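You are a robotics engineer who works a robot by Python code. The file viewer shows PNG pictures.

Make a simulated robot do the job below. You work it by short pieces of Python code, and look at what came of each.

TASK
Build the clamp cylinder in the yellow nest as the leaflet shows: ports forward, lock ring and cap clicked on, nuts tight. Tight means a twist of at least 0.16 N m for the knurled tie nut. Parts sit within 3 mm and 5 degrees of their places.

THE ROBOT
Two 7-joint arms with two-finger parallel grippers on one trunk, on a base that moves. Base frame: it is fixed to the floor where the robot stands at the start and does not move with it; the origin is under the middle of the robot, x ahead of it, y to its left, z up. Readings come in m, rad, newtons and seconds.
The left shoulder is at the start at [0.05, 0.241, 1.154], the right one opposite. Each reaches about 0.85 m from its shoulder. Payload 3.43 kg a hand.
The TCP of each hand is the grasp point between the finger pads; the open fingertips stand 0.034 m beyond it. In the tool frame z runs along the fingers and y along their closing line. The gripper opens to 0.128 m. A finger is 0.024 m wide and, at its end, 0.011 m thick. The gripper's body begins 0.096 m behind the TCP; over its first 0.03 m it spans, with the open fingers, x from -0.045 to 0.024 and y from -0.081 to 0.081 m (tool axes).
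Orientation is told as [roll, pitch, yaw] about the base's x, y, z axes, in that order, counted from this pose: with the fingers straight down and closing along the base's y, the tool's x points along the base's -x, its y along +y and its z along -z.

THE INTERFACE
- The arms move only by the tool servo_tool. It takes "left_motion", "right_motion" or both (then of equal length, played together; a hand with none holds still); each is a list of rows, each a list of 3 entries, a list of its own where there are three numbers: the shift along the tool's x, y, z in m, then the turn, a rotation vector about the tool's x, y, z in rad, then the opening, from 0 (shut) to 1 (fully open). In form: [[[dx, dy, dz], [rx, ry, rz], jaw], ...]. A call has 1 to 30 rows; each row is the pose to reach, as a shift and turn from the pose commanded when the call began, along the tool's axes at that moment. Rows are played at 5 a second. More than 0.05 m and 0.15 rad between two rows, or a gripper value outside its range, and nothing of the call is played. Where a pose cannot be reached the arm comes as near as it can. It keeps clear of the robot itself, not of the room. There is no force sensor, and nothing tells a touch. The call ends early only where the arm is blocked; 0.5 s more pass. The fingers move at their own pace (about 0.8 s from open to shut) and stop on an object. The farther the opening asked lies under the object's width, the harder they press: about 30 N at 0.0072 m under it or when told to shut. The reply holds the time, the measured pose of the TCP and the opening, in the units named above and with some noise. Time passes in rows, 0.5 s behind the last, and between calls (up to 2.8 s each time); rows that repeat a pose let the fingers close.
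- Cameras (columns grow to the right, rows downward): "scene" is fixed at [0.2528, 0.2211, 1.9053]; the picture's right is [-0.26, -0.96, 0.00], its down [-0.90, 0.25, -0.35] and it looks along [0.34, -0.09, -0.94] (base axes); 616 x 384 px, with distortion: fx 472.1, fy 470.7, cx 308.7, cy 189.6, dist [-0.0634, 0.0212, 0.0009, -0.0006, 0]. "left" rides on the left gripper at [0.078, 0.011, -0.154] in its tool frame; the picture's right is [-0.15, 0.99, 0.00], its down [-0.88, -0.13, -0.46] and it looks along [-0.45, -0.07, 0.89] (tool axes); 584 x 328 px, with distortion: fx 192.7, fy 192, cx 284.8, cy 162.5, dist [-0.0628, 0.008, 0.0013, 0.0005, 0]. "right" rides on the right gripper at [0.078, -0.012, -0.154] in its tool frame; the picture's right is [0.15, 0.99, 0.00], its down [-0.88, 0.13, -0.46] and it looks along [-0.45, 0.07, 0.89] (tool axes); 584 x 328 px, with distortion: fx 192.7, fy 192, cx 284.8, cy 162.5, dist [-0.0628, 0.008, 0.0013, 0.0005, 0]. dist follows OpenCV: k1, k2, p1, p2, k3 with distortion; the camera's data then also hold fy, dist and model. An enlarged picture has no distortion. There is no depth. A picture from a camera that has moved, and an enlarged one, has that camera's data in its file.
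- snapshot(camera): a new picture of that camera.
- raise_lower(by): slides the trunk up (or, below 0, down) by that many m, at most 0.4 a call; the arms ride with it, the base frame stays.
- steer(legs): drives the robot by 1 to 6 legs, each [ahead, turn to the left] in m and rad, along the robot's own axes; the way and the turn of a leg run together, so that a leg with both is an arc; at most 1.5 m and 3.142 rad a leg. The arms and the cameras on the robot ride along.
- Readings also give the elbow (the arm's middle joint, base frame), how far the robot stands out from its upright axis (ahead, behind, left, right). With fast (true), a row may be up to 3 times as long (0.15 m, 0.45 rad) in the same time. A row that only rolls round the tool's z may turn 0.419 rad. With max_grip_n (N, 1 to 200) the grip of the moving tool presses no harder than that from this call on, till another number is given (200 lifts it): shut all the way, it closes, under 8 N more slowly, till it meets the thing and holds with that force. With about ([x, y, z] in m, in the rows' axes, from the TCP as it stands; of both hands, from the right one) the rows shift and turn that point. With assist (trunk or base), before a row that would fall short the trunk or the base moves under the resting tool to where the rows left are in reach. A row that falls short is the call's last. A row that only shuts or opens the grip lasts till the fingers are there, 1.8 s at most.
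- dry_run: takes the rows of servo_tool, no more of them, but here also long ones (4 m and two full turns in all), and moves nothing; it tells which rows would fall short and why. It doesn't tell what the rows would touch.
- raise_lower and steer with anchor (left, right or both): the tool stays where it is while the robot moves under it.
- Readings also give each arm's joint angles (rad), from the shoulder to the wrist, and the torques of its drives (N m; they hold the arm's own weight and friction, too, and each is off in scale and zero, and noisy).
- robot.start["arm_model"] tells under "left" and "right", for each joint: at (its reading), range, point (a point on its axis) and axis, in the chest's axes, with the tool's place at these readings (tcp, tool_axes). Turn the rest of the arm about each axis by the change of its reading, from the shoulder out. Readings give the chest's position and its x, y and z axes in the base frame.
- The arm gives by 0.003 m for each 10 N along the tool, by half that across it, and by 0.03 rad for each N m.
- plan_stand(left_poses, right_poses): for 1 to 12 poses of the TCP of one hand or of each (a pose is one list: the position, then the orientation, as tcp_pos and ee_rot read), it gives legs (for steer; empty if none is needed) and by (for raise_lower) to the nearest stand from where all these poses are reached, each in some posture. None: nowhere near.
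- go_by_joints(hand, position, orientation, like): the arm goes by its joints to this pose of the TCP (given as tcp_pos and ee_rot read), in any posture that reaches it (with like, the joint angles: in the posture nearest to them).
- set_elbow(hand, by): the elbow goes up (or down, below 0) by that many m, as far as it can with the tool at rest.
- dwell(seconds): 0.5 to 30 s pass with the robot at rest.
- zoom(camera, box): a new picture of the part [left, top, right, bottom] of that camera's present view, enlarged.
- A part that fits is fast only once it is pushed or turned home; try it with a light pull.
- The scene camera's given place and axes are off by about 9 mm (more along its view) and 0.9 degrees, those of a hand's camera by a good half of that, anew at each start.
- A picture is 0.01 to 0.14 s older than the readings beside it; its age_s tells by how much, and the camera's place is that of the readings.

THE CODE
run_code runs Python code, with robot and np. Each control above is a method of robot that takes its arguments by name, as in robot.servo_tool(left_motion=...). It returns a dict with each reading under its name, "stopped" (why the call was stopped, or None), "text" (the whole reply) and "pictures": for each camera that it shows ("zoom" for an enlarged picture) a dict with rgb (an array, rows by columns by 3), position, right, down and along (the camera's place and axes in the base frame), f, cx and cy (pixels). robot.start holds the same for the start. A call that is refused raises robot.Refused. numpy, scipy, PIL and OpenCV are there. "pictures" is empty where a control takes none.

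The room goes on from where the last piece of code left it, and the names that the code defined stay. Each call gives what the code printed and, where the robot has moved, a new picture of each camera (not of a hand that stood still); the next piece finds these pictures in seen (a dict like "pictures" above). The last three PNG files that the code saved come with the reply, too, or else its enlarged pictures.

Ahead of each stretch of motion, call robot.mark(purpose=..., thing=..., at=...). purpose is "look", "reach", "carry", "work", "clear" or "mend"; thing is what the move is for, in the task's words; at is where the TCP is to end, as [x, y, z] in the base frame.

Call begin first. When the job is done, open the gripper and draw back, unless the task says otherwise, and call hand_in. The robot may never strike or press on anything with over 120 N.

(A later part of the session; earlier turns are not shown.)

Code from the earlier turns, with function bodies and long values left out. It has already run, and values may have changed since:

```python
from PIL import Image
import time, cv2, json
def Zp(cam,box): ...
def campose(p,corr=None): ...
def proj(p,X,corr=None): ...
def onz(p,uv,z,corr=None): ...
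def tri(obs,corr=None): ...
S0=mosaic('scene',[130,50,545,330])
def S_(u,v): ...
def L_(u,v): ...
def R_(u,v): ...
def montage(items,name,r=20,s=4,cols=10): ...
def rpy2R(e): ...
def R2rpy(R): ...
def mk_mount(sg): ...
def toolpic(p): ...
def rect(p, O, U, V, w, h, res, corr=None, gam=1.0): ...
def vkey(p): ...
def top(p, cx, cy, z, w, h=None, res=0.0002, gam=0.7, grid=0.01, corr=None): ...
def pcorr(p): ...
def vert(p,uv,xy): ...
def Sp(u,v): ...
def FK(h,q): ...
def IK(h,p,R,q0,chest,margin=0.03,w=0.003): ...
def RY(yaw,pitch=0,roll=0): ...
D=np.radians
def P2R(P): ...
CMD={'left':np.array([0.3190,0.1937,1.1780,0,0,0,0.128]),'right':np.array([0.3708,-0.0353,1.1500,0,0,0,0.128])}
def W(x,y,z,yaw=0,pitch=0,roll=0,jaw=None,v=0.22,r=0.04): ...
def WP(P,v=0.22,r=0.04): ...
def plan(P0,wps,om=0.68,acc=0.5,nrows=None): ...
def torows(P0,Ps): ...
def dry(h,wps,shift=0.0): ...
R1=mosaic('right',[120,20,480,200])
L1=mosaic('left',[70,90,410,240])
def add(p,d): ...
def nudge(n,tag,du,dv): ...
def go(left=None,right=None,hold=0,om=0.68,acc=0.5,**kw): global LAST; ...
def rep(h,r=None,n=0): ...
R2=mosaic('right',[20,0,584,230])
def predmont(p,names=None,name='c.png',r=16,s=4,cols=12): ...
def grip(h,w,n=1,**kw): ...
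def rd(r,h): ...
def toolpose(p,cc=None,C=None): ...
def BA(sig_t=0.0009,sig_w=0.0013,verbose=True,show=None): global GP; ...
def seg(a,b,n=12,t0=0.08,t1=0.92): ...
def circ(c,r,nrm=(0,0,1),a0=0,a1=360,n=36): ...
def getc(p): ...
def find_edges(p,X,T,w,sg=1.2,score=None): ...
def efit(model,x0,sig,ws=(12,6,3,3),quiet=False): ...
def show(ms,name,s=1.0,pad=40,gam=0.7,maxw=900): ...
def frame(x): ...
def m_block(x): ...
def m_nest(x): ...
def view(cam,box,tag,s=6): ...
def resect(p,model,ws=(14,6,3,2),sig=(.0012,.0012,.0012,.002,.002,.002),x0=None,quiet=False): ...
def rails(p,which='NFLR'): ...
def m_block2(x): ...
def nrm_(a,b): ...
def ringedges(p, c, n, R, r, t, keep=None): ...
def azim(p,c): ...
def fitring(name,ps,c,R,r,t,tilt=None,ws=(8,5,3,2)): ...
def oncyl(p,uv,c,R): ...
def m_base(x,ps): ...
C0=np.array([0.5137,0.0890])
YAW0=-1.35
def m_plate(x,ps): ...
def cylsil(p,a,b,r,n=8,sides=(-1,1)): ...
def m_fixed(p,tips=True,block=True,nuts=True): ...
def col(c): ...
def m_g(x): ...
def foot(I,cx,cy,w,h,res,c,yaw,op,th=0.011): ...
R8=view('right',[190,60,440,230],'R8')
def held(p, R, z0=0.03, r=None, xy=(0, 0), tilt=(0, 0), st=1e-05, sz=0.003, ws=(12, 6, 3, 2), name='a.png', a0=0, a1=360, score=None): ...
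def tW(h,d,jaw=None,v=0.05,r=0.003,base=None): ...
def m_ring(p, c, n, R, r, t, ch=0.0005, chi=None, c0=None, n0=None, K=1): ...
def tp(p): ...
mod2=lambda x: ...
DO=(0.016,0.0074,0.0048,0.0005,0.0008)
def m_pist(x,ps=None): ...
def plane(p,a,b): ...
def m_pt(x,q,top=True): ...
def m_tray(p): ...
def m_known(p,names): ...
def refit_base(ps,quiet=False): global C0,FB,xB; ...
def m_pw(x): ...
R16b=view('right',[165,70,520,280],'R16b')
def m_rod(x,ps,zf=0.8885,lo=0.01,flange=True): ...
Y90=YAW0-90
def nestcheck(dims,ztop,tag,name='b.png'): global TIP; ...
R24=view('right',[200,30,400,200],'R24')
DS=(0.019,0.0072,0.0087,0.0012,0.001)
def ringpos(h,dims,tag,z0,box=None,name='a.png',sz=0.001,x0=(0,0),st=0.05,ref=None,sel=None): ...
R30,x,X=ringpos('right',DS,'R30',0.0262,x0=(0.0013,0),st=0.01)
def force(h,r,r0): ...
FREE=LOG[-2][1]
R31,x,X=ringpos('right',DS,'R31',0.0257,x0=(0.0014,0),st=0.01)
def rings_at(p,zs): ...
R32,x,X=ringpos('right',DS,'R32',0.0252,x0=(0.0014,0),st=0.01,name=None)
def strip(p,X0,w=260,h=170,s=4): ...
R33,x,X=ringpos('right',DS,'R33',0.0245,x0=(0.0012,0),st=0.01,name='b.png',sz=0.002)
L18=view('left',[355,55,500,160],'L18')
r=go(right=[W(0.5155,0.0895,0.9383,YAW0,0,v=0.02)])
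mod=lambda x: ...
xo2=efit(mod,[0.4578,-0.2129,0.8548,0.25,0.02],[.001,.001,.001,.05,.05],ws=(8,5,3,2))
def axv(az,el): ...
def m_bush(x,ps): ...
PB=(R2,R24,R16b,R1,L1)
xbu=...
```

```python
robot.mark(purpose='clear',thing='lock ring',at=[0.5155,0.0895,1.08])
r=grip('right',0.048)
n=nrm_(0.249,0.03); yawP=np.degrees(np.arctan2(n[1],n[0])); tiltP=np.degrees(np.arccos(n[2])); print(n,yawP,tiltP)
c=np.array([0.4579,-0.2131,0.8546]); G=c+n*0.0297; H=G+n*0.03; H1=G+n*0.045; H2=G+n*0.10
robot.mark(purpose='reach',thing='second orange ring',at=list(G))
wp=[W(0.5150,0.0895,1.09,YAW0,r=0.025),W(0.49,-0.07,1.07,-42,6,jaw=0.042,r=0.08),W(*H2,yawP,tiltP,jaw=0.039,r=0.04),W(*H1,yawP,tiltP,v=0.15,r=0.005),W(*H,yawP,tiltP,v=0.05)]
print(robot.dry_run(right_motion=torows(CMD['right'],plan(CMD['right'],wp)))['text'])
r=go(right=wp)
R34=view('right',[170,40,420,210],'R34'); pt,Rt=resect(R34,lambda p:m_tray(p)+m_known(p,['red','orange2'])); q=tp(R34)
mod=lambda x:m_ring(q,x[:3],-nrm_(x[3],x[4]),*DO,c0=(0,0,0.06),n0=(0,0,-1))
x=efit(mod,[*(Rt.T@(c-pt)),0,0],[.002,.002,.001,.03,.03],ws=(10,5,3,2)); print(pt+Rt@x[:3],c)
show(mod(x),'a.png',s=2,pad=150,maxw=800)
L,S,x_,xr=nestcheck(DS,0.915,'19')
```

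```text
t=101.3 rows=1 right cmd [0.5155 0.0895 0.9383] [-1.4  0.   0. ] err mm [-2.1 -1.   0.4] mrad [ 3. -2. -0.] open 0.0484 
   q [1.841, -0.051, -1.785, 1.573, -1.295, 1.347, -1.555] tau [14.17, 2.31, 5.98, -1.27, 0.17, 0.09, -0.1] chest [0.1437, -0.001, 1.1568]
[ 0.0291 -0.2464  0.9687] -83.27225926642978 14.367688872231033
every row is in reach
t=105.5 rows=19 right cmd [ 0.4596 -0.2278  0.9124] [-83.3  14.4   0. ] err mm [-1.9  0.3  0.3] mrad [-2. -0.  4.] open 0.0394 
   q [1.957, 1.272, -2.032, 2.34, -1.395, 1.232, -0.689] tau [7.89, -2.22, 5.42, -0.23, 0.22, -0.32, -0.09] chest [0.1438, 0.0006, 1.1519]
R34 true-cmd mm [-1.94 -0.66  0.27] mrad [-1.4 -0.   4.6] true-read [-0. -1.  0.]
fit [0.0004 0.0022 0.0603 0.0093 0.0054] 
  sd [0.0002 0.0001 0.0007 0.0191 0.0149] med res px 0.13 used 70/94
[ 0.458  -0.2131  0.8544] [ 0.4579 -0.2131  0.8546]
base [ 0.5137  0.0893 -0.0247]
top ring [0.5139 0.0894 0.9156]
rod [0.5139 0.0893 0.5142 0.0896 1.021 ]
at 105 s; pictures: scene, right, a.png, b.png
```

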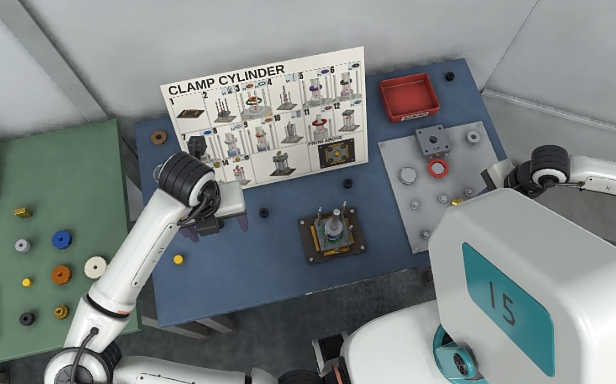

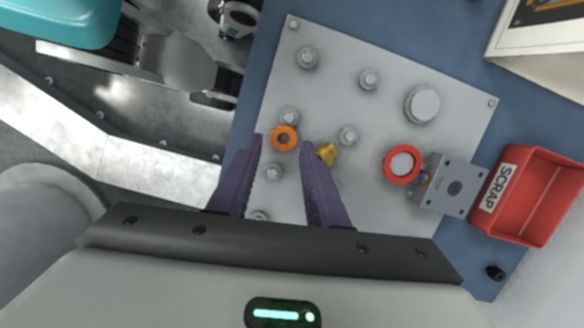

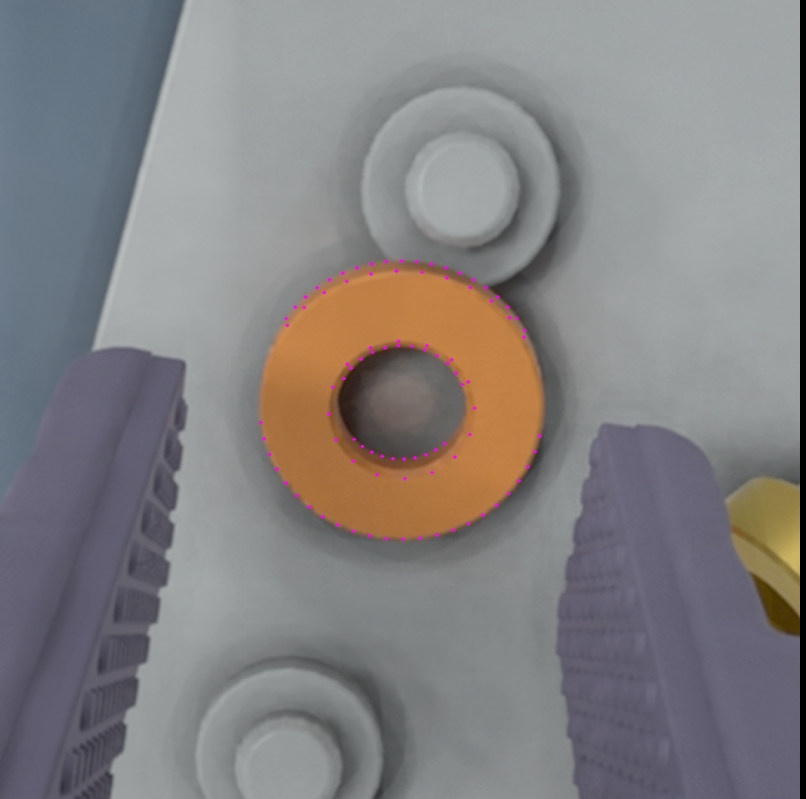

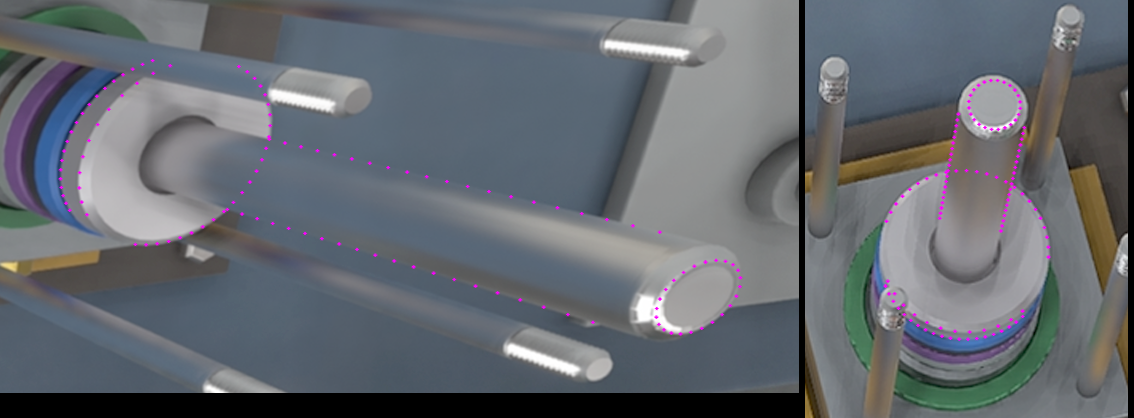

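```python
TIP=np.array([0.5140,0.0895,1.021])
r=go(right=[tW('right',[0.0003,0.0016,0.010],v=0.05),tW('right',[0.0003,0.0016,0.0304],v=0.04)])
R35=view('right',[235,118,332,172],'R35'); q=tp(R35)
x=efit(mod:=lambda x:m_ring(q,x[:3],-nrm_(x[3],x[4]),*DO,c0=(0,0,0.03),n0=(0,0,-1)),[0,0,0.0298,0,0],[.002,.002,.001,.03,.03],ws=(10,5,3,2))
assert abs(x[2]-0.0298)<0.0012 and abs(x[1])<0.002
r=grip('right',0.022)
robot.mark(purpose='carry',thing='second orange ring onto the piston rod',at=[0.5139,0.0893,0.950])
P=CMD['right']
r=go(right=[tW('right',[0,0,-0.02],v=0.08),W(P[0]+0.002,P[1]-0.008,0.99,yawP,8,r=0.06),W(0.49,-0.03,1.09,Y90+2,0,r=0.06),W(0.5148,0.0895,1.09,Y90,0,r=0.012),W(0.5148,0.0895,1.0605,Y90,0,v=0.05)])
R36,x,X=ringpos('right',DO,'R36',0.0297)
```

```text
t=107.4 rows=5 right cmd [ 0.4603 -0.2198  0.8831] [-83.3  14.4   0. ] err mm [-0.9  0.2  2.8] mrad [-2. -2.  4.] open 0.0394 
   q [1.878, 1.227, -2.059, 2.33, -1.478, 1.154, -0.656] tau [9.15, -1.87, 5.27, 0.58, 0.34, -0.18, -0.09] chest [0.1438, 0.0006, 1.1519]
fit [-0.0006 -0.0011  0.0306  0.0093  0.0098] 
  sd [0.0002 0.0001 0.0006 0.0149 0.0126] med res px 0.14 used 74/94
t=108.4 rows=1 right cmd [ 0.4603 -0.2198  0.8831] [-83.3  14.4   0. ] err mm [-0.9  0.1  2.9] mrad [-1. -2. -2.] open 0.0297 
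   q [1.878, 1.227, -2.059, 2.332, -1.48, 1.154, -0.649] tau [8.74, -2.28, 4.69, 0.33, 0.27, -0.28, -0.04] chest [0.1438, 0.0006, 1.1519]
t=111.8 rows=15 right cmd [0.5148 0.0895 1.0605] [-91.4   0.    0. ] err mm [-1.4  0.6  0.5] mrad [-2. -1. -2.] open 0.0297 
   q [2.154, -0.061, -1.752, 1.452, -0.963, 1.456, -0.122] tau [12.89, 4.05, 5.05, -2.65, 0.1, -0.12, -0.03] chest [0.144, -0.0003, 1.155]
R36 true-cmd mm [-0.78  0.58  0.05] mrad [-0.9 -0.3 -2. ] true-read [ 0.6 -0.  -0.5]
fit [-0.0011  0.0006  0.0296  0.0025 -0.0025] 
  sd [0.0004 0.0002 0.0009 0.038  0.0403] med res px 0.18 used 14/94
ring top [0.5146 0.0889 1.031 ] off mm [ 0.58 -0.57] tilt [ 0.1 -0.1]
at 112 s; pictures: scene, right, a.png
```

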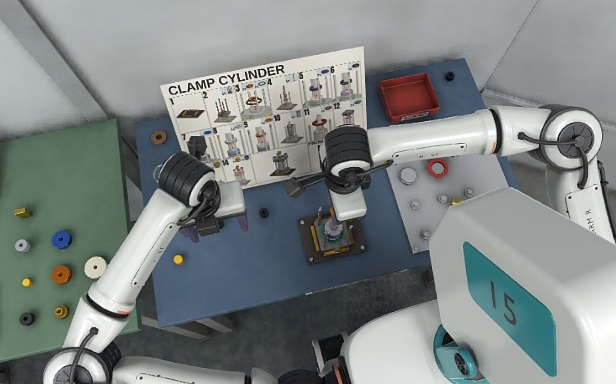

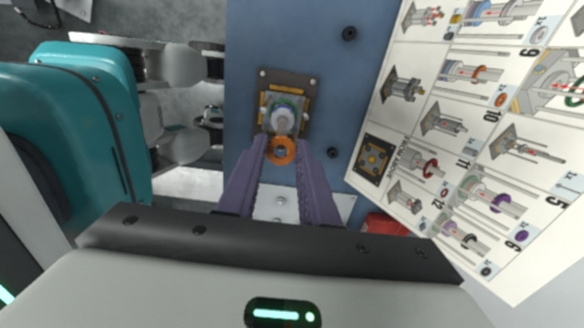

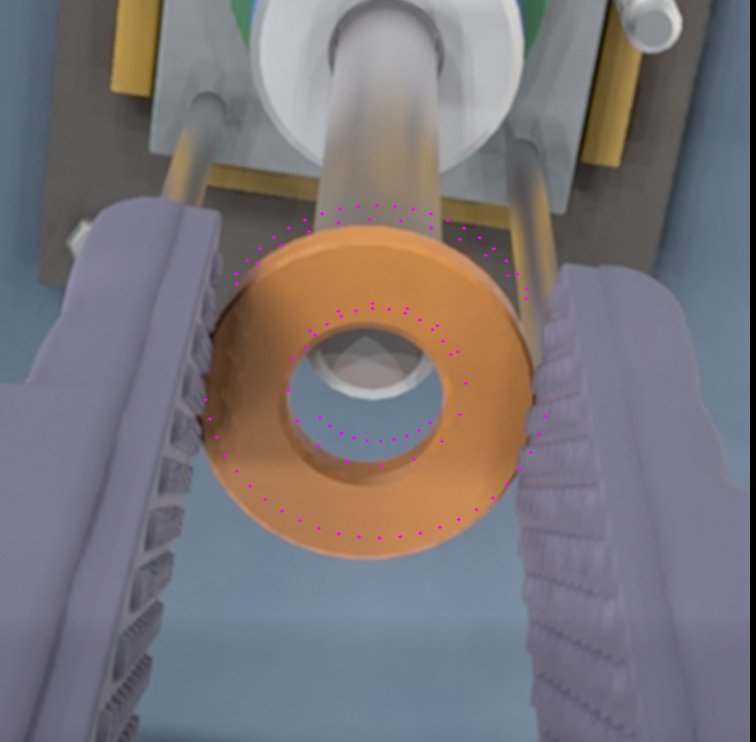

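```python
q=tp(R36); pt,Rt=R36['tool']
mod=lambda x:m_ring(q,x[:3],-nrm_(x[3],x[4]),*DO,c0=(0,0,0.03),n0=(0,0,-1))
x=efit(mod,[-0.003,0,0.031,0,0],[.002,.002,.002,.08,.08],ws=(12,8,5,3,2)); X=pt+Rt@x[:3]; print(X,np.round(1e3*(X-TIP),2),np.degrees(x[3:]))
show(mod(x),'a.png',s=3,pad=50,maxw=800)
L20=view('left',[440,60,560,170],'L20'); Image.fromarray((255*(L20['rgb']/255.)**0.7).astype(np.uint8)).save('b.png')
```

```text
fit [-0.0035 -0.0001  0.0305  0.0078 -0.055 ] 
  sd [0.0003 0.0001 0.0008 0.0199 0.0178] med res px 0.14 used 64/94
[0.5139 0.0865 1.03  ] [-0.15 -2.99  9.04] [ 0.4475 -3.1507]
at 112 s; pictures: a.png, b.png
```

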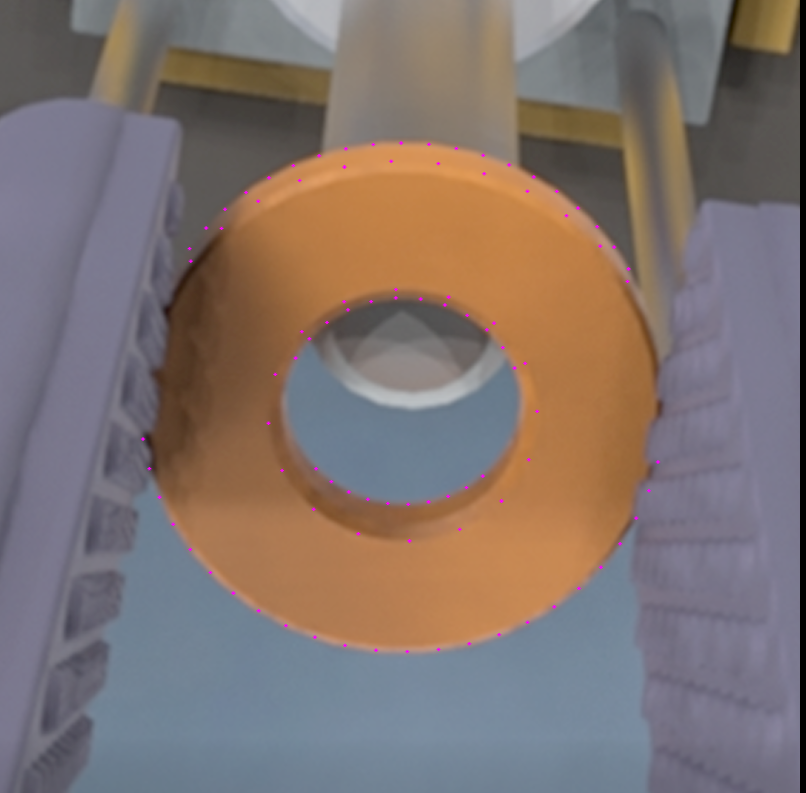

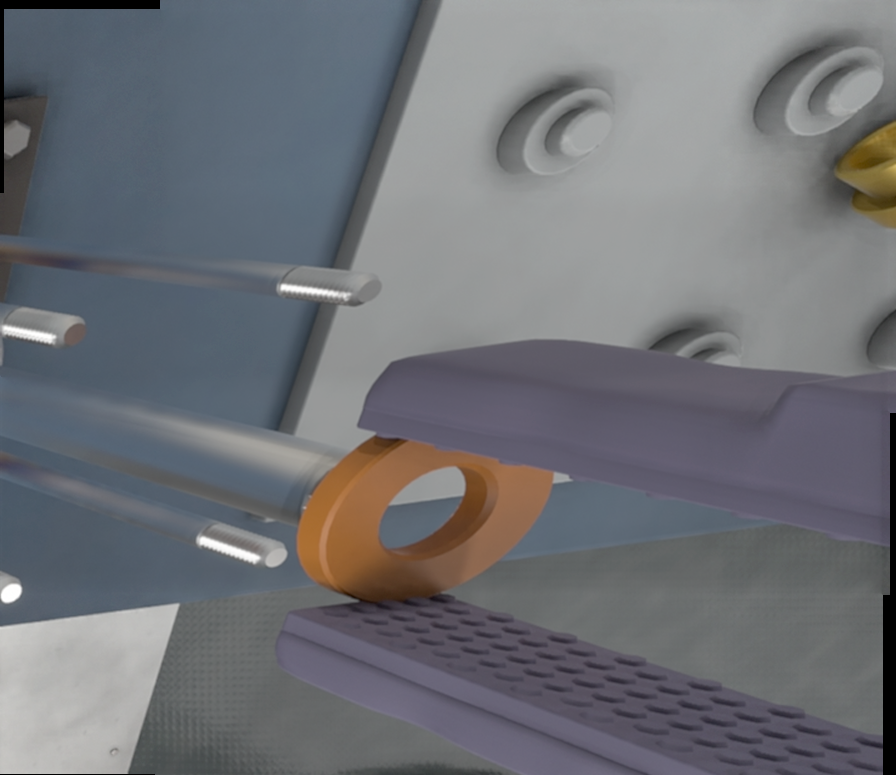

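```python
L20=view('left',[355,55,560,170],'L20'); resect(L20,m_fixed)
def mod(x):
    n=nrm_(x[3],x[4]); return m_ring(R36,x[:3],n,*DO,c0=X,n0=(0,0,1))+m_ring(L20,x[:3],n,*DO,c0=X,n0=(0,0,1))
nw=Rt@-nrm_(x[3],x[4]); print(nw)
xw=efit(mod,[*X,-nw[1],nw[0]],[.002,.002,.002,.08,.08],ws=(10,6,4,3,2)); print(np.degrees(xw[3:]),nrm_(*xw[3:]))
show(mod(xw),'a.png',s=3,pad=30,maxw=700)
```

```text
L20 true-cmd mm [-0.36 -1.75  1.1 ] mrad [-0.9 -3.6 -1.5] true-read [-1.1  1.   0. ]
[0.0089 0.0557 0.9984]
fit [ 0.5139  0.0867  1.0304 -0.0572  0.0125] 
  sd [0.0001 0.0001 0.0001 0.0045 0.0076] med res px 0.15 used 103/188
[-3.2776  0.7158] [0.0125 0.0572 0.9983]
at 112 s; pictures: a.png
```

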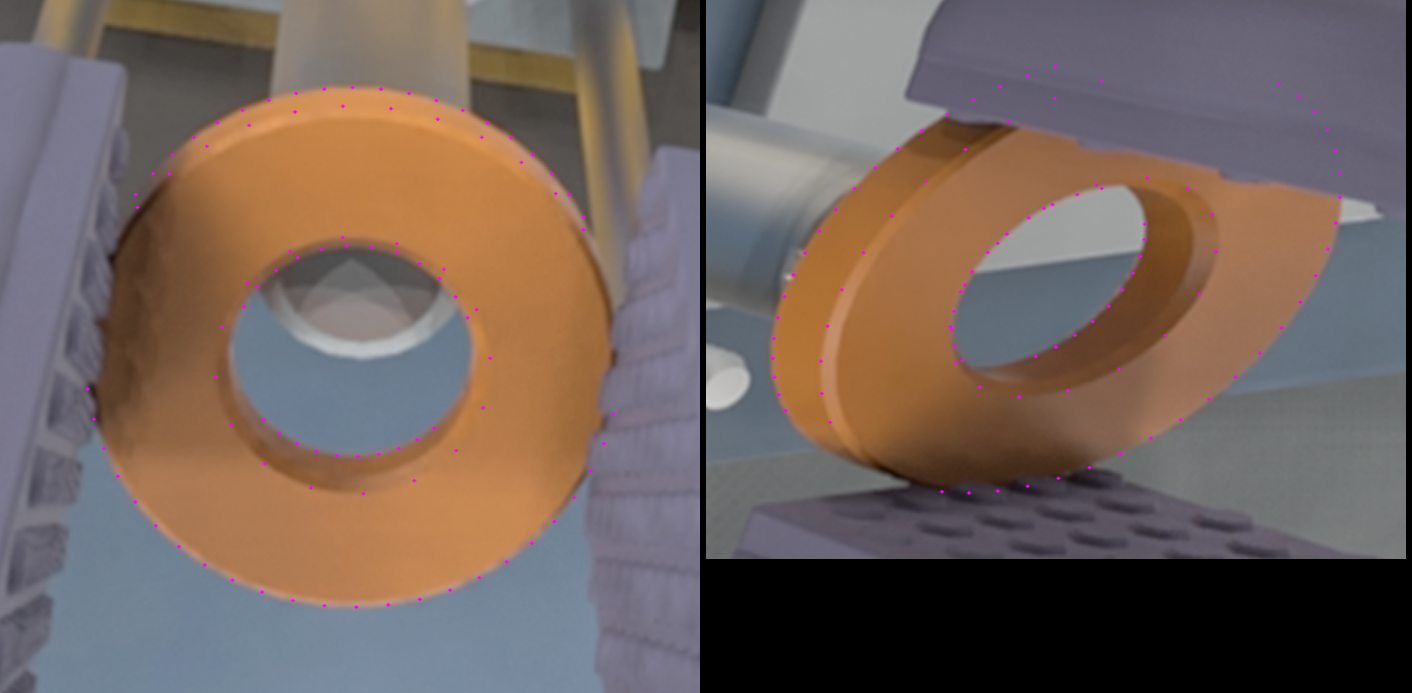

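```python
r=go(right=[W(0.5148,0.0910,1.0598,Y90,3.3,v=0.02,r=0.0005),W(0.5148,0.0910,1.046,Y90,3.3,v=0.02)])
R37=view('right',[195,45,390,225],'R37'); pt,Rt=resect(R37,m_fixed); q=tp(R37)
mod=lambda x:m_ring(q,x[:3],-nrm_(x[3],x[4]),*DO,c0=(0,0,0.03),n0=(0,0,-1))
x=efit(mod,[-0.0035,0,0.0302,0,-0.055],[.002,.002,.001,.03,.03],ws=(8,5,3,2)); X=pt+Rt@x[:3]; print(X,np.round(1e3*(X-TIP),2),np.degrees(x[3:]))
show(mod(x),'a.png',s=2,pad=80,maxw=600)
```

```text
t=113.3 rows=6 right cmd [0.5148 0.091  1.046 ] [-91.4   3.3   0. ] err mm [-0.7  0.3 -1.1] mrad [-2.  0. -2.] open 0.0297 
   q [2.122, -0.017, -1.759, 1.524, -0.998, 1.37, -0.101] tau [13.06, 3.55, 5.09, -2.8, 0.11, -0.15, 0.0] chest [0.144, -0.0002, 1.155]
R37 true-cmd mm [-0.87 -0.27 -1.7 ] mrad [-1.6  0.8 -1.3] true-read [-0.2 -0.6 -0.6]
fit [-0.0036 -0.0001  0.0305  0.006  -0.052 ] 
  sd [0.0002 0.0001 0.0006 0.0183 0.0161] med res px 0.17 used 48/94
[0.5138 0.0889 1.0137] [-0.23 -0.63 -7.31] [ 0.3452 -2.9822]
at 113 s; pictures: scene, right, a.png
```

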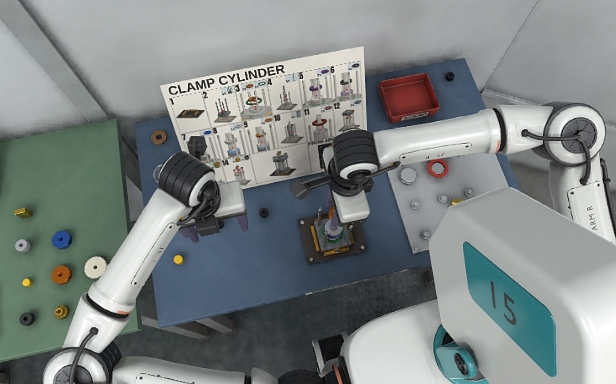

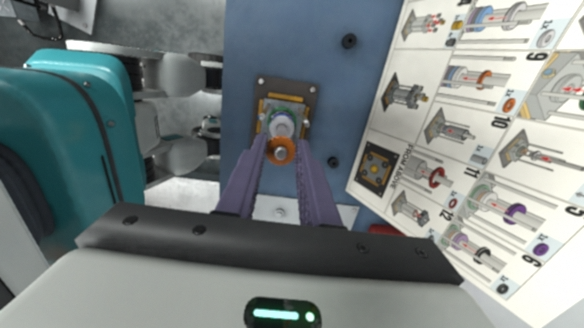

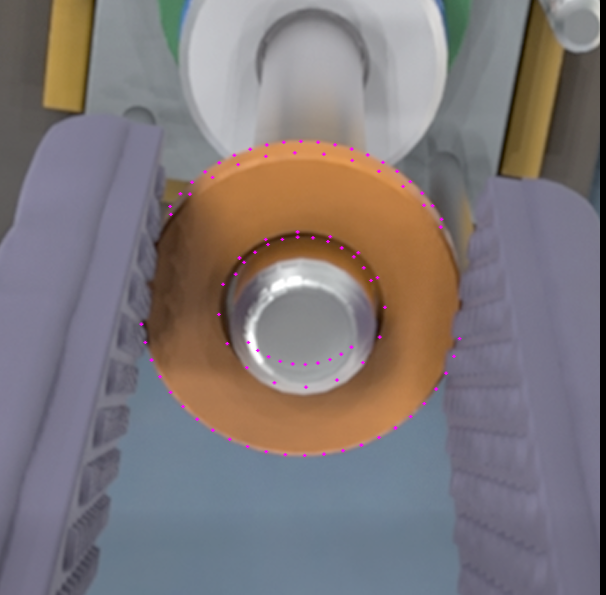

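```python
r=go(right=[W(0.5147,0.0911,1.036,Y90,3.3,v=0.04,r=0.003),W(0.5147,0.0910,0.967,Y90,3.3,v=0.10,r=0.003),W(0.5147,0.0910,0.9518,Y90,3.3,v=0.035)])
R38=view('right',[195,45,390,225],'R38'); pt,Rt=resect(R38,m_fixed); q=tp(R38)
x=efit(mod,[-0.0036,0,0.0304,0,-0.052],[.002,.002,.0005,.02,.02],ws=(8,5,3,2)); X=pt+Rt@x[:3]; print(X,np.round(1e3*(X-TIP),2),np.degrees(x[3:]))
show(mod(x),'a.png',s=2,pad=80,maxw=600)
L21=view('left',[100,0,500,160],'L21'); resect(L21,m_fixed)
def m_tube(x):
    c=np.array([x[0],x[1],0.8415]); t=np.array([x[0],x[1],x[2]]); M=[]
    M+=cylsil(S0,c+[0,0,0.003],t-[0,0,0.002],x[3],n=12)+[(S0,circ(t,x[3]-0.0004,n=48)),(S0,circ(t-[0,0,0.0015],x[4],n=36))]
    for p in(S0,L21):
        az=azim(p,[0.733,0.43,0.84]); M.append((p,circ(c,x[3],a0=az-70,a1=az+70,n=20)))
    M+=cylsil(L21,c+[0,0,0.003],c+[0,0,0.025],x[3],n=8)
    return M
xt=efit(m_tube,[0.7325,0.4300,0.917,0.024,0.0203],[.002,.002,.003,.001,.001],ws=(12,8,5,3,2)); show(m_tube(xt),'b.png',s=2.5,pad=40,maxw=700)
```

```text
t=115.4 rows=8 right cmd [0.5147 0.091  0.9518] [-91.4   3.3   0. ] err mm [ 0.  -0.1  1.1] mrad [ 0. -0. -2.] open 0.0297 
   q [2.0, -0.047, -1.895, 1.6, -1.126, 1.187, -0.044] tau [13.14, 2.86, 5.31, -2.47, 0.01, 0.04, 0.01] chest [0.1439, -0.0003, 1.1555]
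R38 true-cmd mm [ 0.32 -0.33  0.94] mrad [ 0.5  1.2 -1.5] true-read [ 0.3 -0.2 -0.2]
fit [-0.0036 -0.0001  0.0305  0.0047 -0.0498] 
  sd [0.0002 0.0001 0.0005 0.0174 0.0182] med res px 0.14 used 39/94
[0.5149 0.0889 0.9221] [  0.88  -0.62 -98.9 ] [ 0.269  -2.8527]
L21 true-cmd mm [-0.68 -1.74  0.86] mrad [-1.  -3.3 -0.8] true-read [-1.3  1.  -0.2]
fit [0.7325 0.4307 0.9137 0.0243 0.0204] 
  sd [0.0002 0.0001 0.0004 0.0001 0.0001] med res px 0.19 used 95/164
at 115 s; pictures: scene, right, a.png, b.png
```

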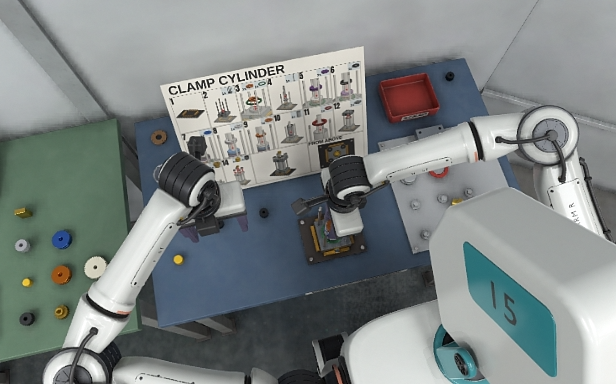

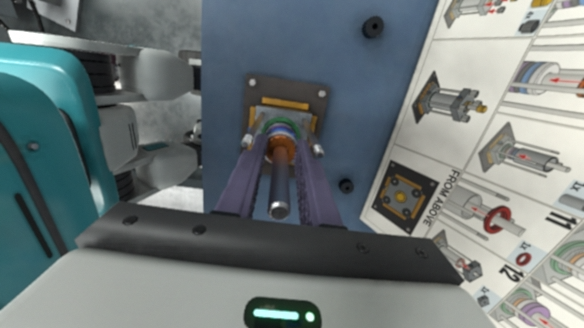

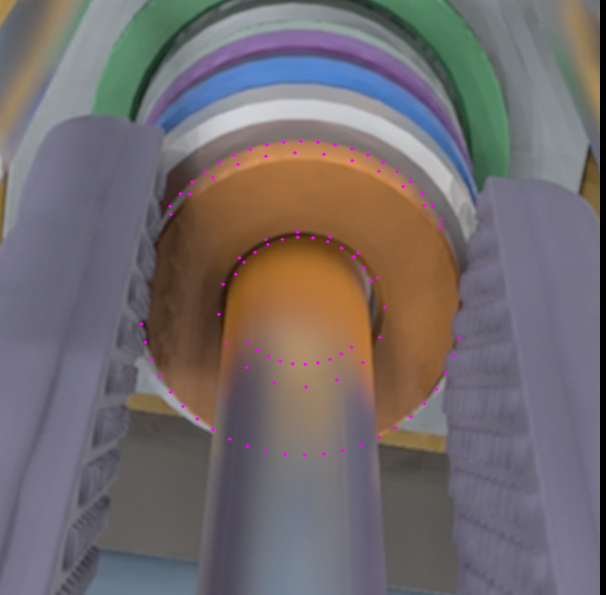

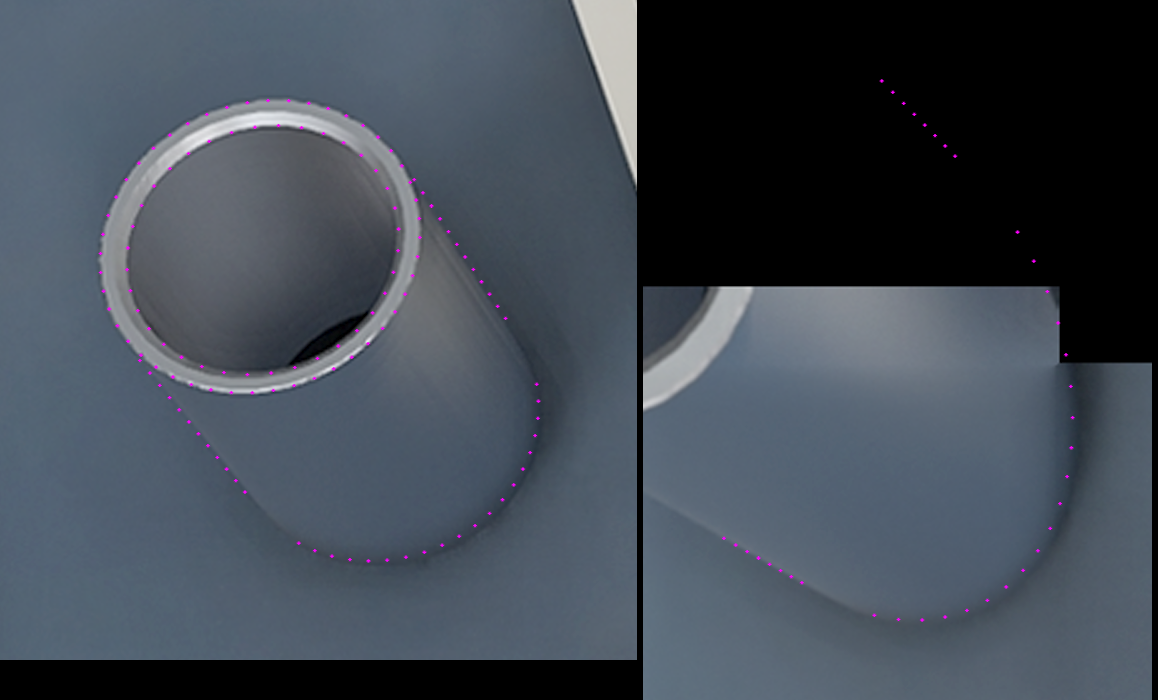

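```python
robot.mark(purpose='clear',thing='second orange ring',at=[0.5147,0.091,1.08])
r=grip('right',0.042)
robot.mark(purpose='reach',thing='tube',at=[0.7325,0.4307,0.919])
wl=[W(0.64,0.40,1.06,125,jaw=0.07,r=0.06),W(0.7325,0.4312,1.02,92,jaw=0.066,r=0.04),W(0.7325,0.4312,0.975,90,v=0.12,r=0.005),W(0.7325,0.4312,0.957,90,v=0.05)]
wr=[W(0.5147,0.089,1.09,Y90,3.3,r=0.025),W(0.56,-0.07,1.08,-45,0,jaw=0.055,r=0.08),W(0.6080,-0.2034,1.0,0,0,jaw=0.060)]
print(robot.dry_run(left_motion=torows(CMD['left'],plan(CMD['left'],wl)))['text'])
r=go(left=wl,right=wr)
L22=view('left',[200,60,370,230],'L22'); pt,Rt=resect(L22,None)
def m_tube2(x):
    c=np.array([x[0],x[1],0.8415]); t=np.array([x[0],x[1],x[2]]); M=[]
    for p in(S0,L22):
        M+=cylsil(p,c+[0,0,0.003],t-[0,0,0.002],x[3],n=12)+[(p,circ(t,x[3]-0.0004,n=48)),(p,circ(t-[0,0,0.0015],x[4],n=36))]
        az=azim(p,[0.733,0.43,0.84]); M.append((p,circ(c,x[3],a0=az-70,a1=az+70,n=20)))
    return M
xt=efit(m_tube2,xt,[.002,.002,.003,.001,.001],ws=(12,8,5,3,2)); show(m_tube2(xt),'b.png',s=2.5,pad=40,maxw=700); print(Rt.T@(xt[:3]-pt))
```

```text
t=116.1 rows=1 right cmd [0.5147 0.091  0.9518] [-91.4   3.3   0. ] err mm [-0.1  0.1  0.9] mrad [-2.  0. -2.] open 0.0419 
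   q [1.998, -0.049, -1.895, 1.6, -1.126, 1.187, -0.044] tau [13.65, 2.48, 5.49, -2.38, 0.12, -0.05, -0.07] chest [0.144, -0.0003, 1.1555]
every row is in reach
t=120.1 rows=17 left cmd [0.7325 0.4312 0.957 ] [90.  0.  0.] err mm [-0.6 -0.6 -1.2] mrad [3. 2. 3.] open 0.0667 
   q [1.676, 0.756, -1.658, 0.855, -1.504, 1.611, -1.47] tau [15.22, -2.19, 5.38, -1.32, 0.03, 0.03, -0.05] chest [0.1434, -0.0012, 1.1561]
t=120.1 rows=17 right cmd [ 0.608  -0.2034  1.    ] [0. 0. 0.] err mm [-0.3  2.2  0.7] mrad [ 0.  3. -4.] open 0.06 
   q [1.868, 0.756, -1.709, 1.74, -1.347, 1.602, -2.166] tau [14.51, -1.81, 5.96, -0.58, 0.12, 0.07, -0.01] chest [0.1434, -0.0012, 1.1561]
L22 true-cmd mm [-0.59  0.17 -0.59] mrad [3.7 1.9 2.3] true-read [0.  0.8 0.6]
fit [0.7318 0.4307 0.9151 0.0244 0.0204] 
  sd [0.0001 0.0001 0.0003 0.0001 0.0001] med res px 0.30 used 140/256
[ 0.0008 -0.      0.0413]
at 120 s; pictures: scene, right, left, b.png
```

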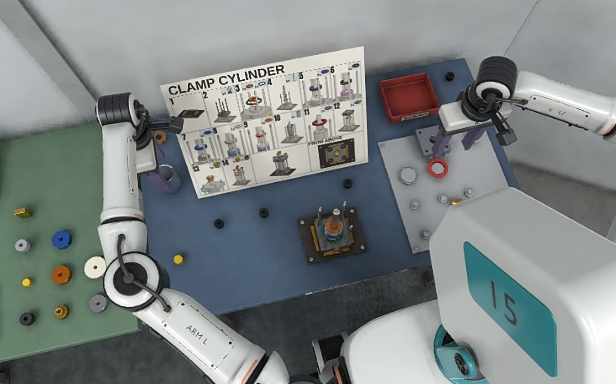

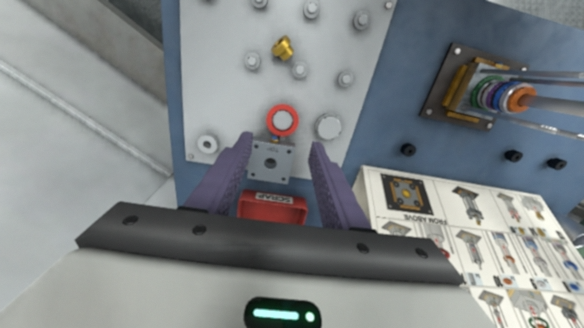

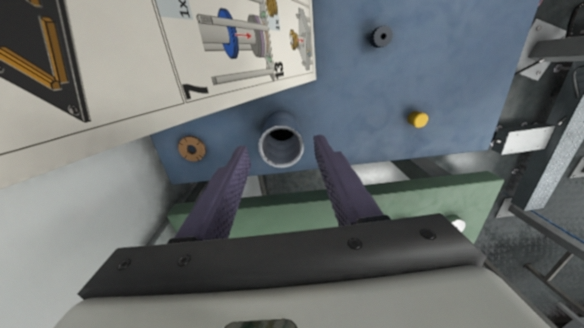

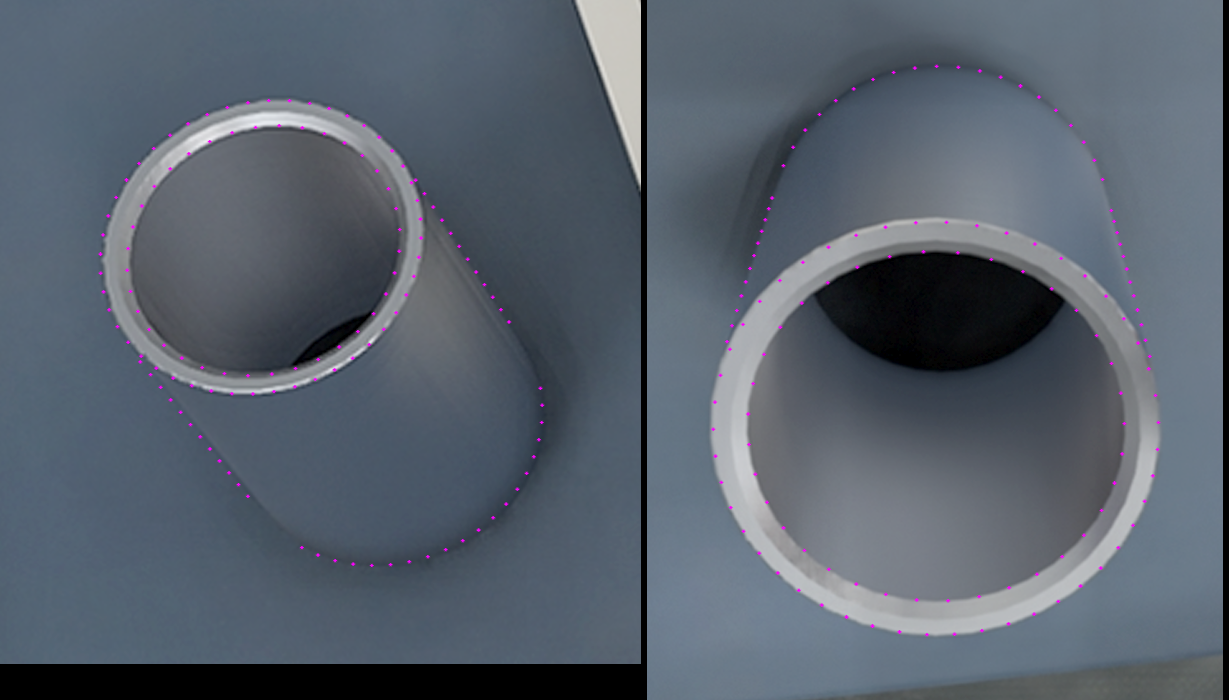

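```python
R39=view('right',[405,25,584,165],'R39'); resect(R39,lambda p:m_fixed(p,tips=False)); S=view('scene',[285,180,380,275],'S20')
mod=lambda x:[m for p in(R39,S) for i,m in enumerate(m_ring(p,x[:3],(0,0,1),*DO,c0=(*C0,0.92))) if i in(0,1,5)]+[m for p in(R39,S) for i,m in enumerate(m_ring(p,x[3:6],(0,0,1),*DS,c0=(*C0,0.915))) if i in(1,5)]
x=efit(mod,[*C0,0.9203,*C0,0.9155],[.001]*6,ws=(6,4,3,2)); show(mod(x),'a.png',s=3,pad=90,maxw=800); print(refit_base([S,R39],quiet=True))
r=go(left=[W(0.7325,0.4308,0.9195,90,v=0.07)])
r=grip('left',0.038)
robot.mark(purpose='carry',thing='tube over the piston',at=[0.5138,0.0893,0.9497])
YT=YAW0+90
r=go(left=[W(0.7325,0.4308,0.99,90,r=0.04),W(0.64,0.37,1.07,89.5,r=0.08),W(0.53,0.17,1.13,YT,r=0.05),W(0.5140,0.0895,1.13,YT,r=0.012),W(0.5140,0.0895,1.02,YT,v=0.12,r=0.005),W(0.5140,0.0895,1.002,YT,v=0.04)])
```

```text
R39 true-cmd mm [ 0.27  0.4  -0.54] mrad [-0.7  1.2 -3.1] true-read [ 0.6 -1.8 -1.2]
fit [0.5144 0.0892 0.9205 0.514  0.0893 0.9151] 
  sd [0.0001 0.0002 0.0001 0.0001 0.0002 0.0002] med res px 0.23 used 94/176
[ 0.5137  0.0892 -0.0235]
t=121.3 rows=4 left cmd [0.7325 0.4308 0.9195] [90.  0.  0.] err mm [ 0.9 -0.9 -0.8] mrad [3. 2. 3.] open 0.0667 
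   q [1.607, 0.756, -1.662, 0.857, -1.51, 1.541, -1.468] tau [15.27, -0.52, 5.32, -0.82, 0.03, 0.02, 0.04] chest [0.1434, -0.0012, 1.1561]
t=122.3 rows=1 left cmd [0.7325 0.4308 0.9195] [90.  0.  0.] err mm [ 0.9 -0.9 -0.7] mrad [5. 2. 3.] open 0.0469 
   q [1.607, 0.756, -1.662, 0.857, -1.51, 1.541, -1.468] tau [15.44, -0.84, 5.17, -0.97, 0.1, 0.0, -0.01] chest [0.1434, -0.0012, 1.1561]
t=126.6 rows=20 left cmd [0.514  0.0895 1.002 ] [88.6  0.   0. ] err mm [ 0.4 -0.1  0.1] mrad [ 2. -0.  1.] open 0.0469 
   q [1.932, 0.538, -1.688, 1.993, -1.26, 1.513, -0.168] tau [12.19, -1.05, 6.94, -2.42, -0.04, 0.0, 0.03] chest [0.1448, 0.0009, 1.1552]
at 127 s; pictures: scene, left, a.png
```

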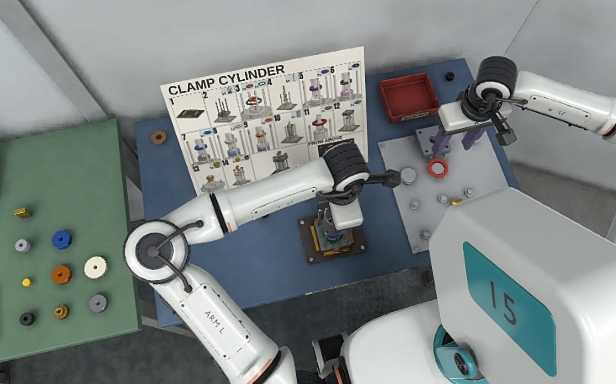

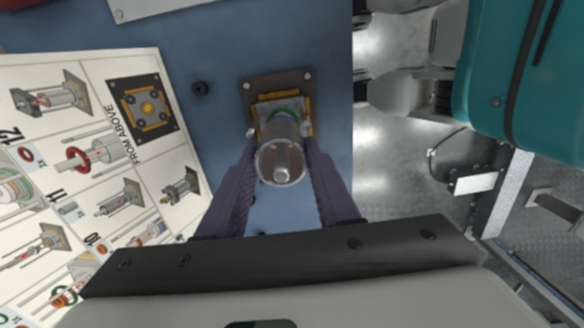

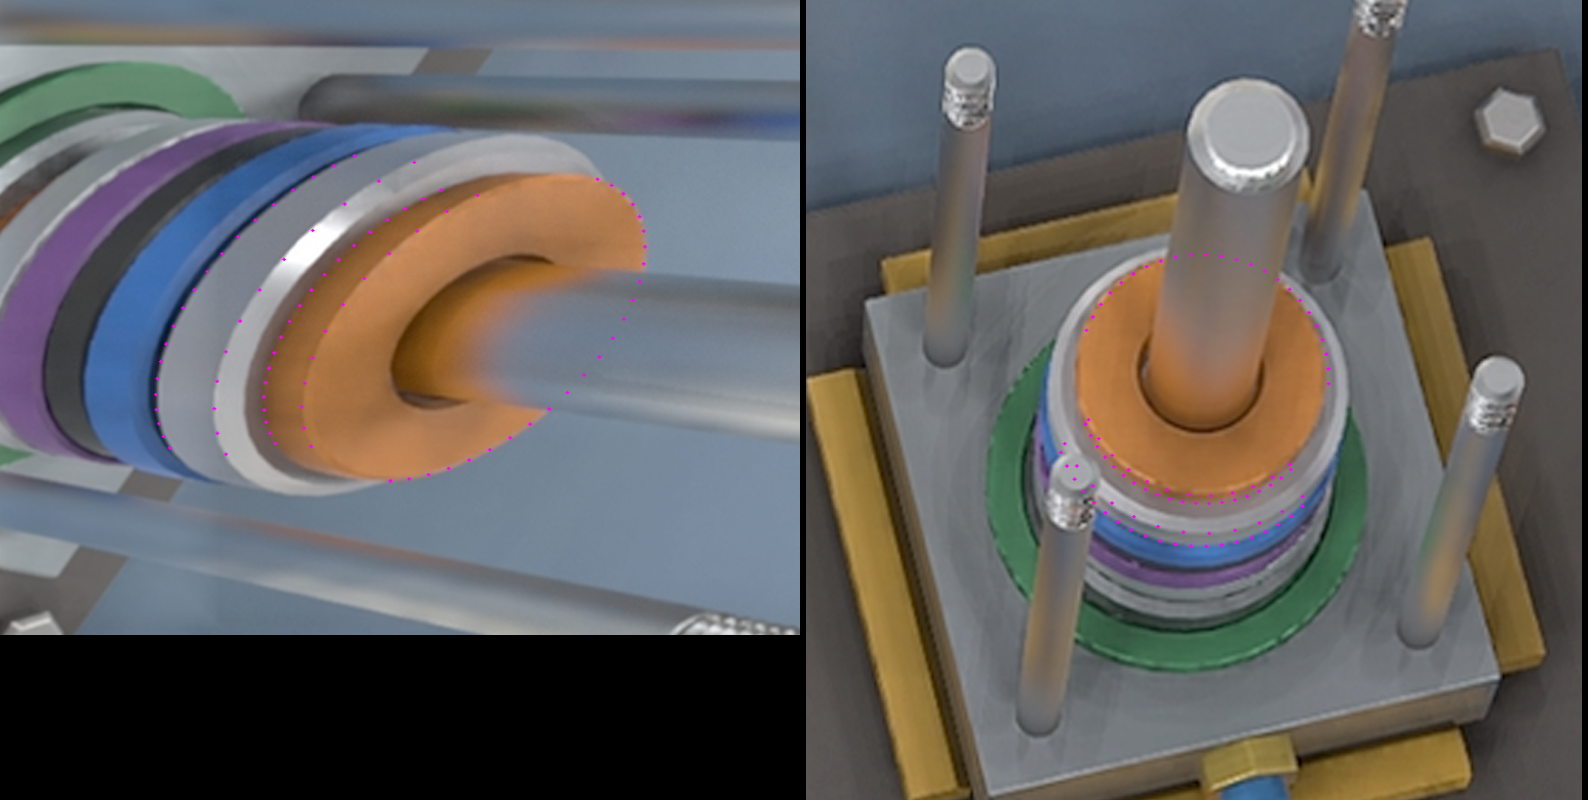

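```python
def tubefit(tag,zb,name='a.png'):
    Lp=view('left',[185,55,370,215],'L'+tag); pt,Rt=resect(Lp,m_fixed)
    Rp=view('right',[405,25,584,165],'R'+tag); resect(Rp,lambda p:m_fixed(p,tips=False),quiet=True)
    def mod(x):
        n=nrm_(x[3],x[4]); c=np.array(x[:3]); t=c+n*0.0737; M=[]
        M+=[(Lp,circ(t,0.024,n,n=48)),(Lp,circ(t-n*0.0015,0.0204,n,n=36))]
        for p in(Lp,Rp):
            az=azim(p,[*C0,zb]); M.append((p,circ(c+n*0.0004,0.0244,n,a0=az-70,a1=az+70,n=28)))
        M+=cylsil(Rp,c+n*0.003,c+n*0.04,0.0244,n=12)
        return M
    x=efit(mod,[*C0,zb,0,0],[.002,.002,.002,.02,.02],ws=(12,8,5,3,2)); print('bottom off mm',1e3*(x[:2]-[0.5138,0.0893]),'tilt',np.degrees(x[3:]),'in tool',Rt.T@(x[:3]-pt))
    show(mod(x),name,s=2,pad=70,maxw=800); return Lp,Rp,x
L23,R40,x=tubefit('23',0.9245)
```

```text
L23 true-cmd mm [ 1.52  0.63 -0.57] mrad [1.5 0.4 0. ] true-read [ 1.1  0.7 -0.7]
fit [ 0.5136  0.0883  0.9242 -0.0118  0.006 ] 
  sd [0.0001 0.0002 0.0003 0.0024 0.0024] med res px 0.27 used 41/164
bottom off mm [-0.2345 -1.0038] tilt [-0.6789  0.3445] in tool [0.002  0.0019 0.0773]
at 127 s; pictures: a.png
```

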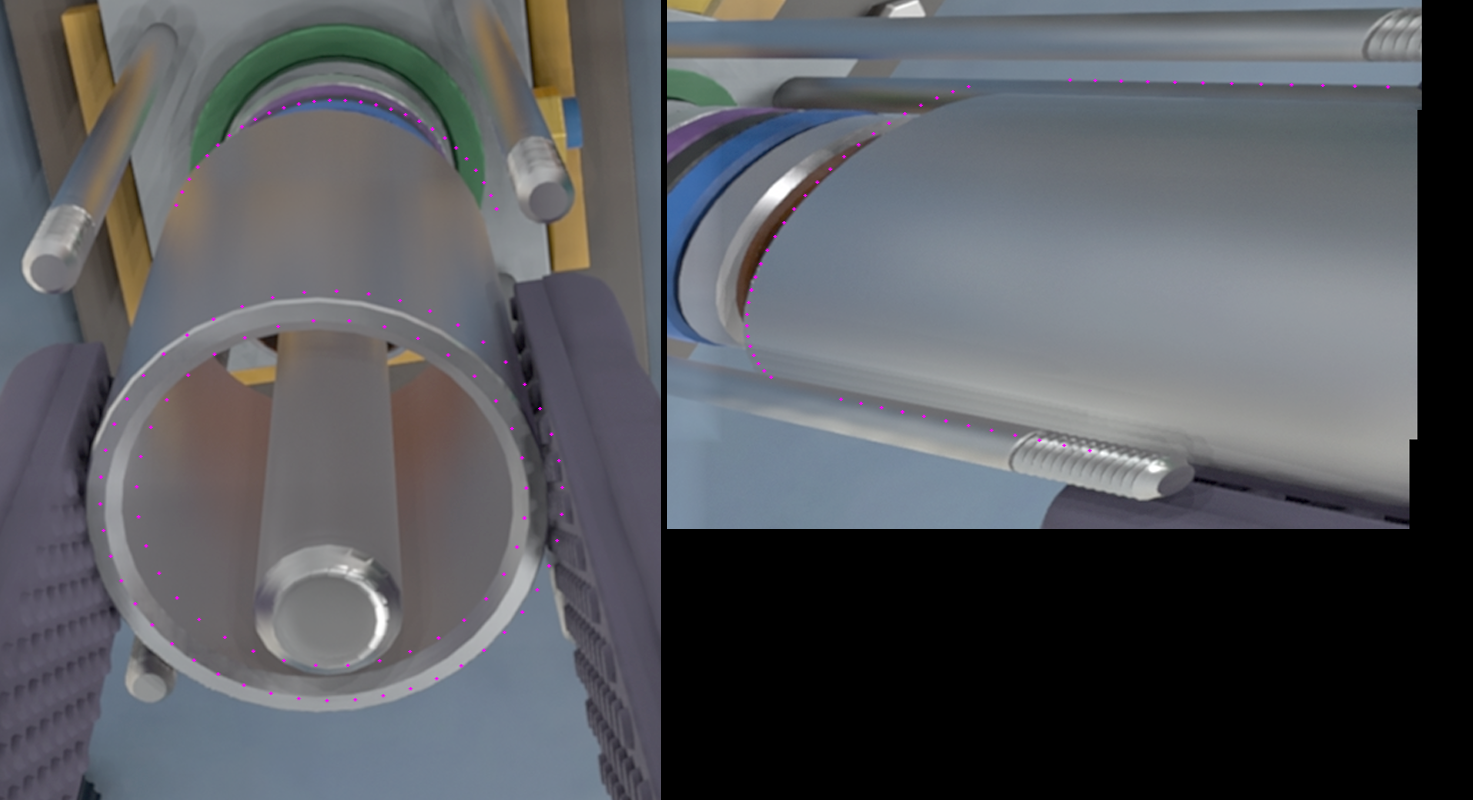

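```python
def tubefit2(Lp,Rp,inh=(0.0003,0,0.0773),name='a.png'):
    pt,Rt=Lp['tool']; c0=pt+Rt@np.array(inh); n0=-Rt[:,2]
    def mod(x):
        n=nrm_(x[3],x[4]); c=np.array(x[:3]); t=c+n*0.0737; M=[]
        M+=[(Lp,circ(t-n*0.0003,0.0244,n,n=48)),(Lp,circ(t-n*0.0015,0.0204,n,n=36))]
        for p in(Lp,Rp):
            az=azim(p,c0); M.append((p,circ(c+n*0.0004,0.0244,n,a0=az-70,a1=az+70,n=28)))
        M+=cylsil(Rp,c+n*0.003,c+n*0.04,0.0244,n=12)
        return M
    x=efit(mod,[*c0,-n0[1],n0[0]],[.001,.001,.001,.01,.01],ws=(6,4,3,2)); print('bottom off mm',1e3*(x[:2]-[0.5138,0.0893]),'tilt',np.degrees(x[3:]),'in tool',Rt.T@(x[:3]-pt))
    show(mod(x),name,s=2,pad=70,maxw=700); return x
x=tubefit2(L23,R40)
```

```text
fit [ 0.5153  0.0895  0.924  -0.0096  0.0036] 
  sd [0.0001 0.0001 0.0002 0.0015 0.0017] med res px 0.40 used 76/164
bottom off mm [1.5445 0.1506] tilt [-0.5508  0.2085] in tool [0.0008 0.0001 0.0775]
at 127 s; pictures: a.png
```

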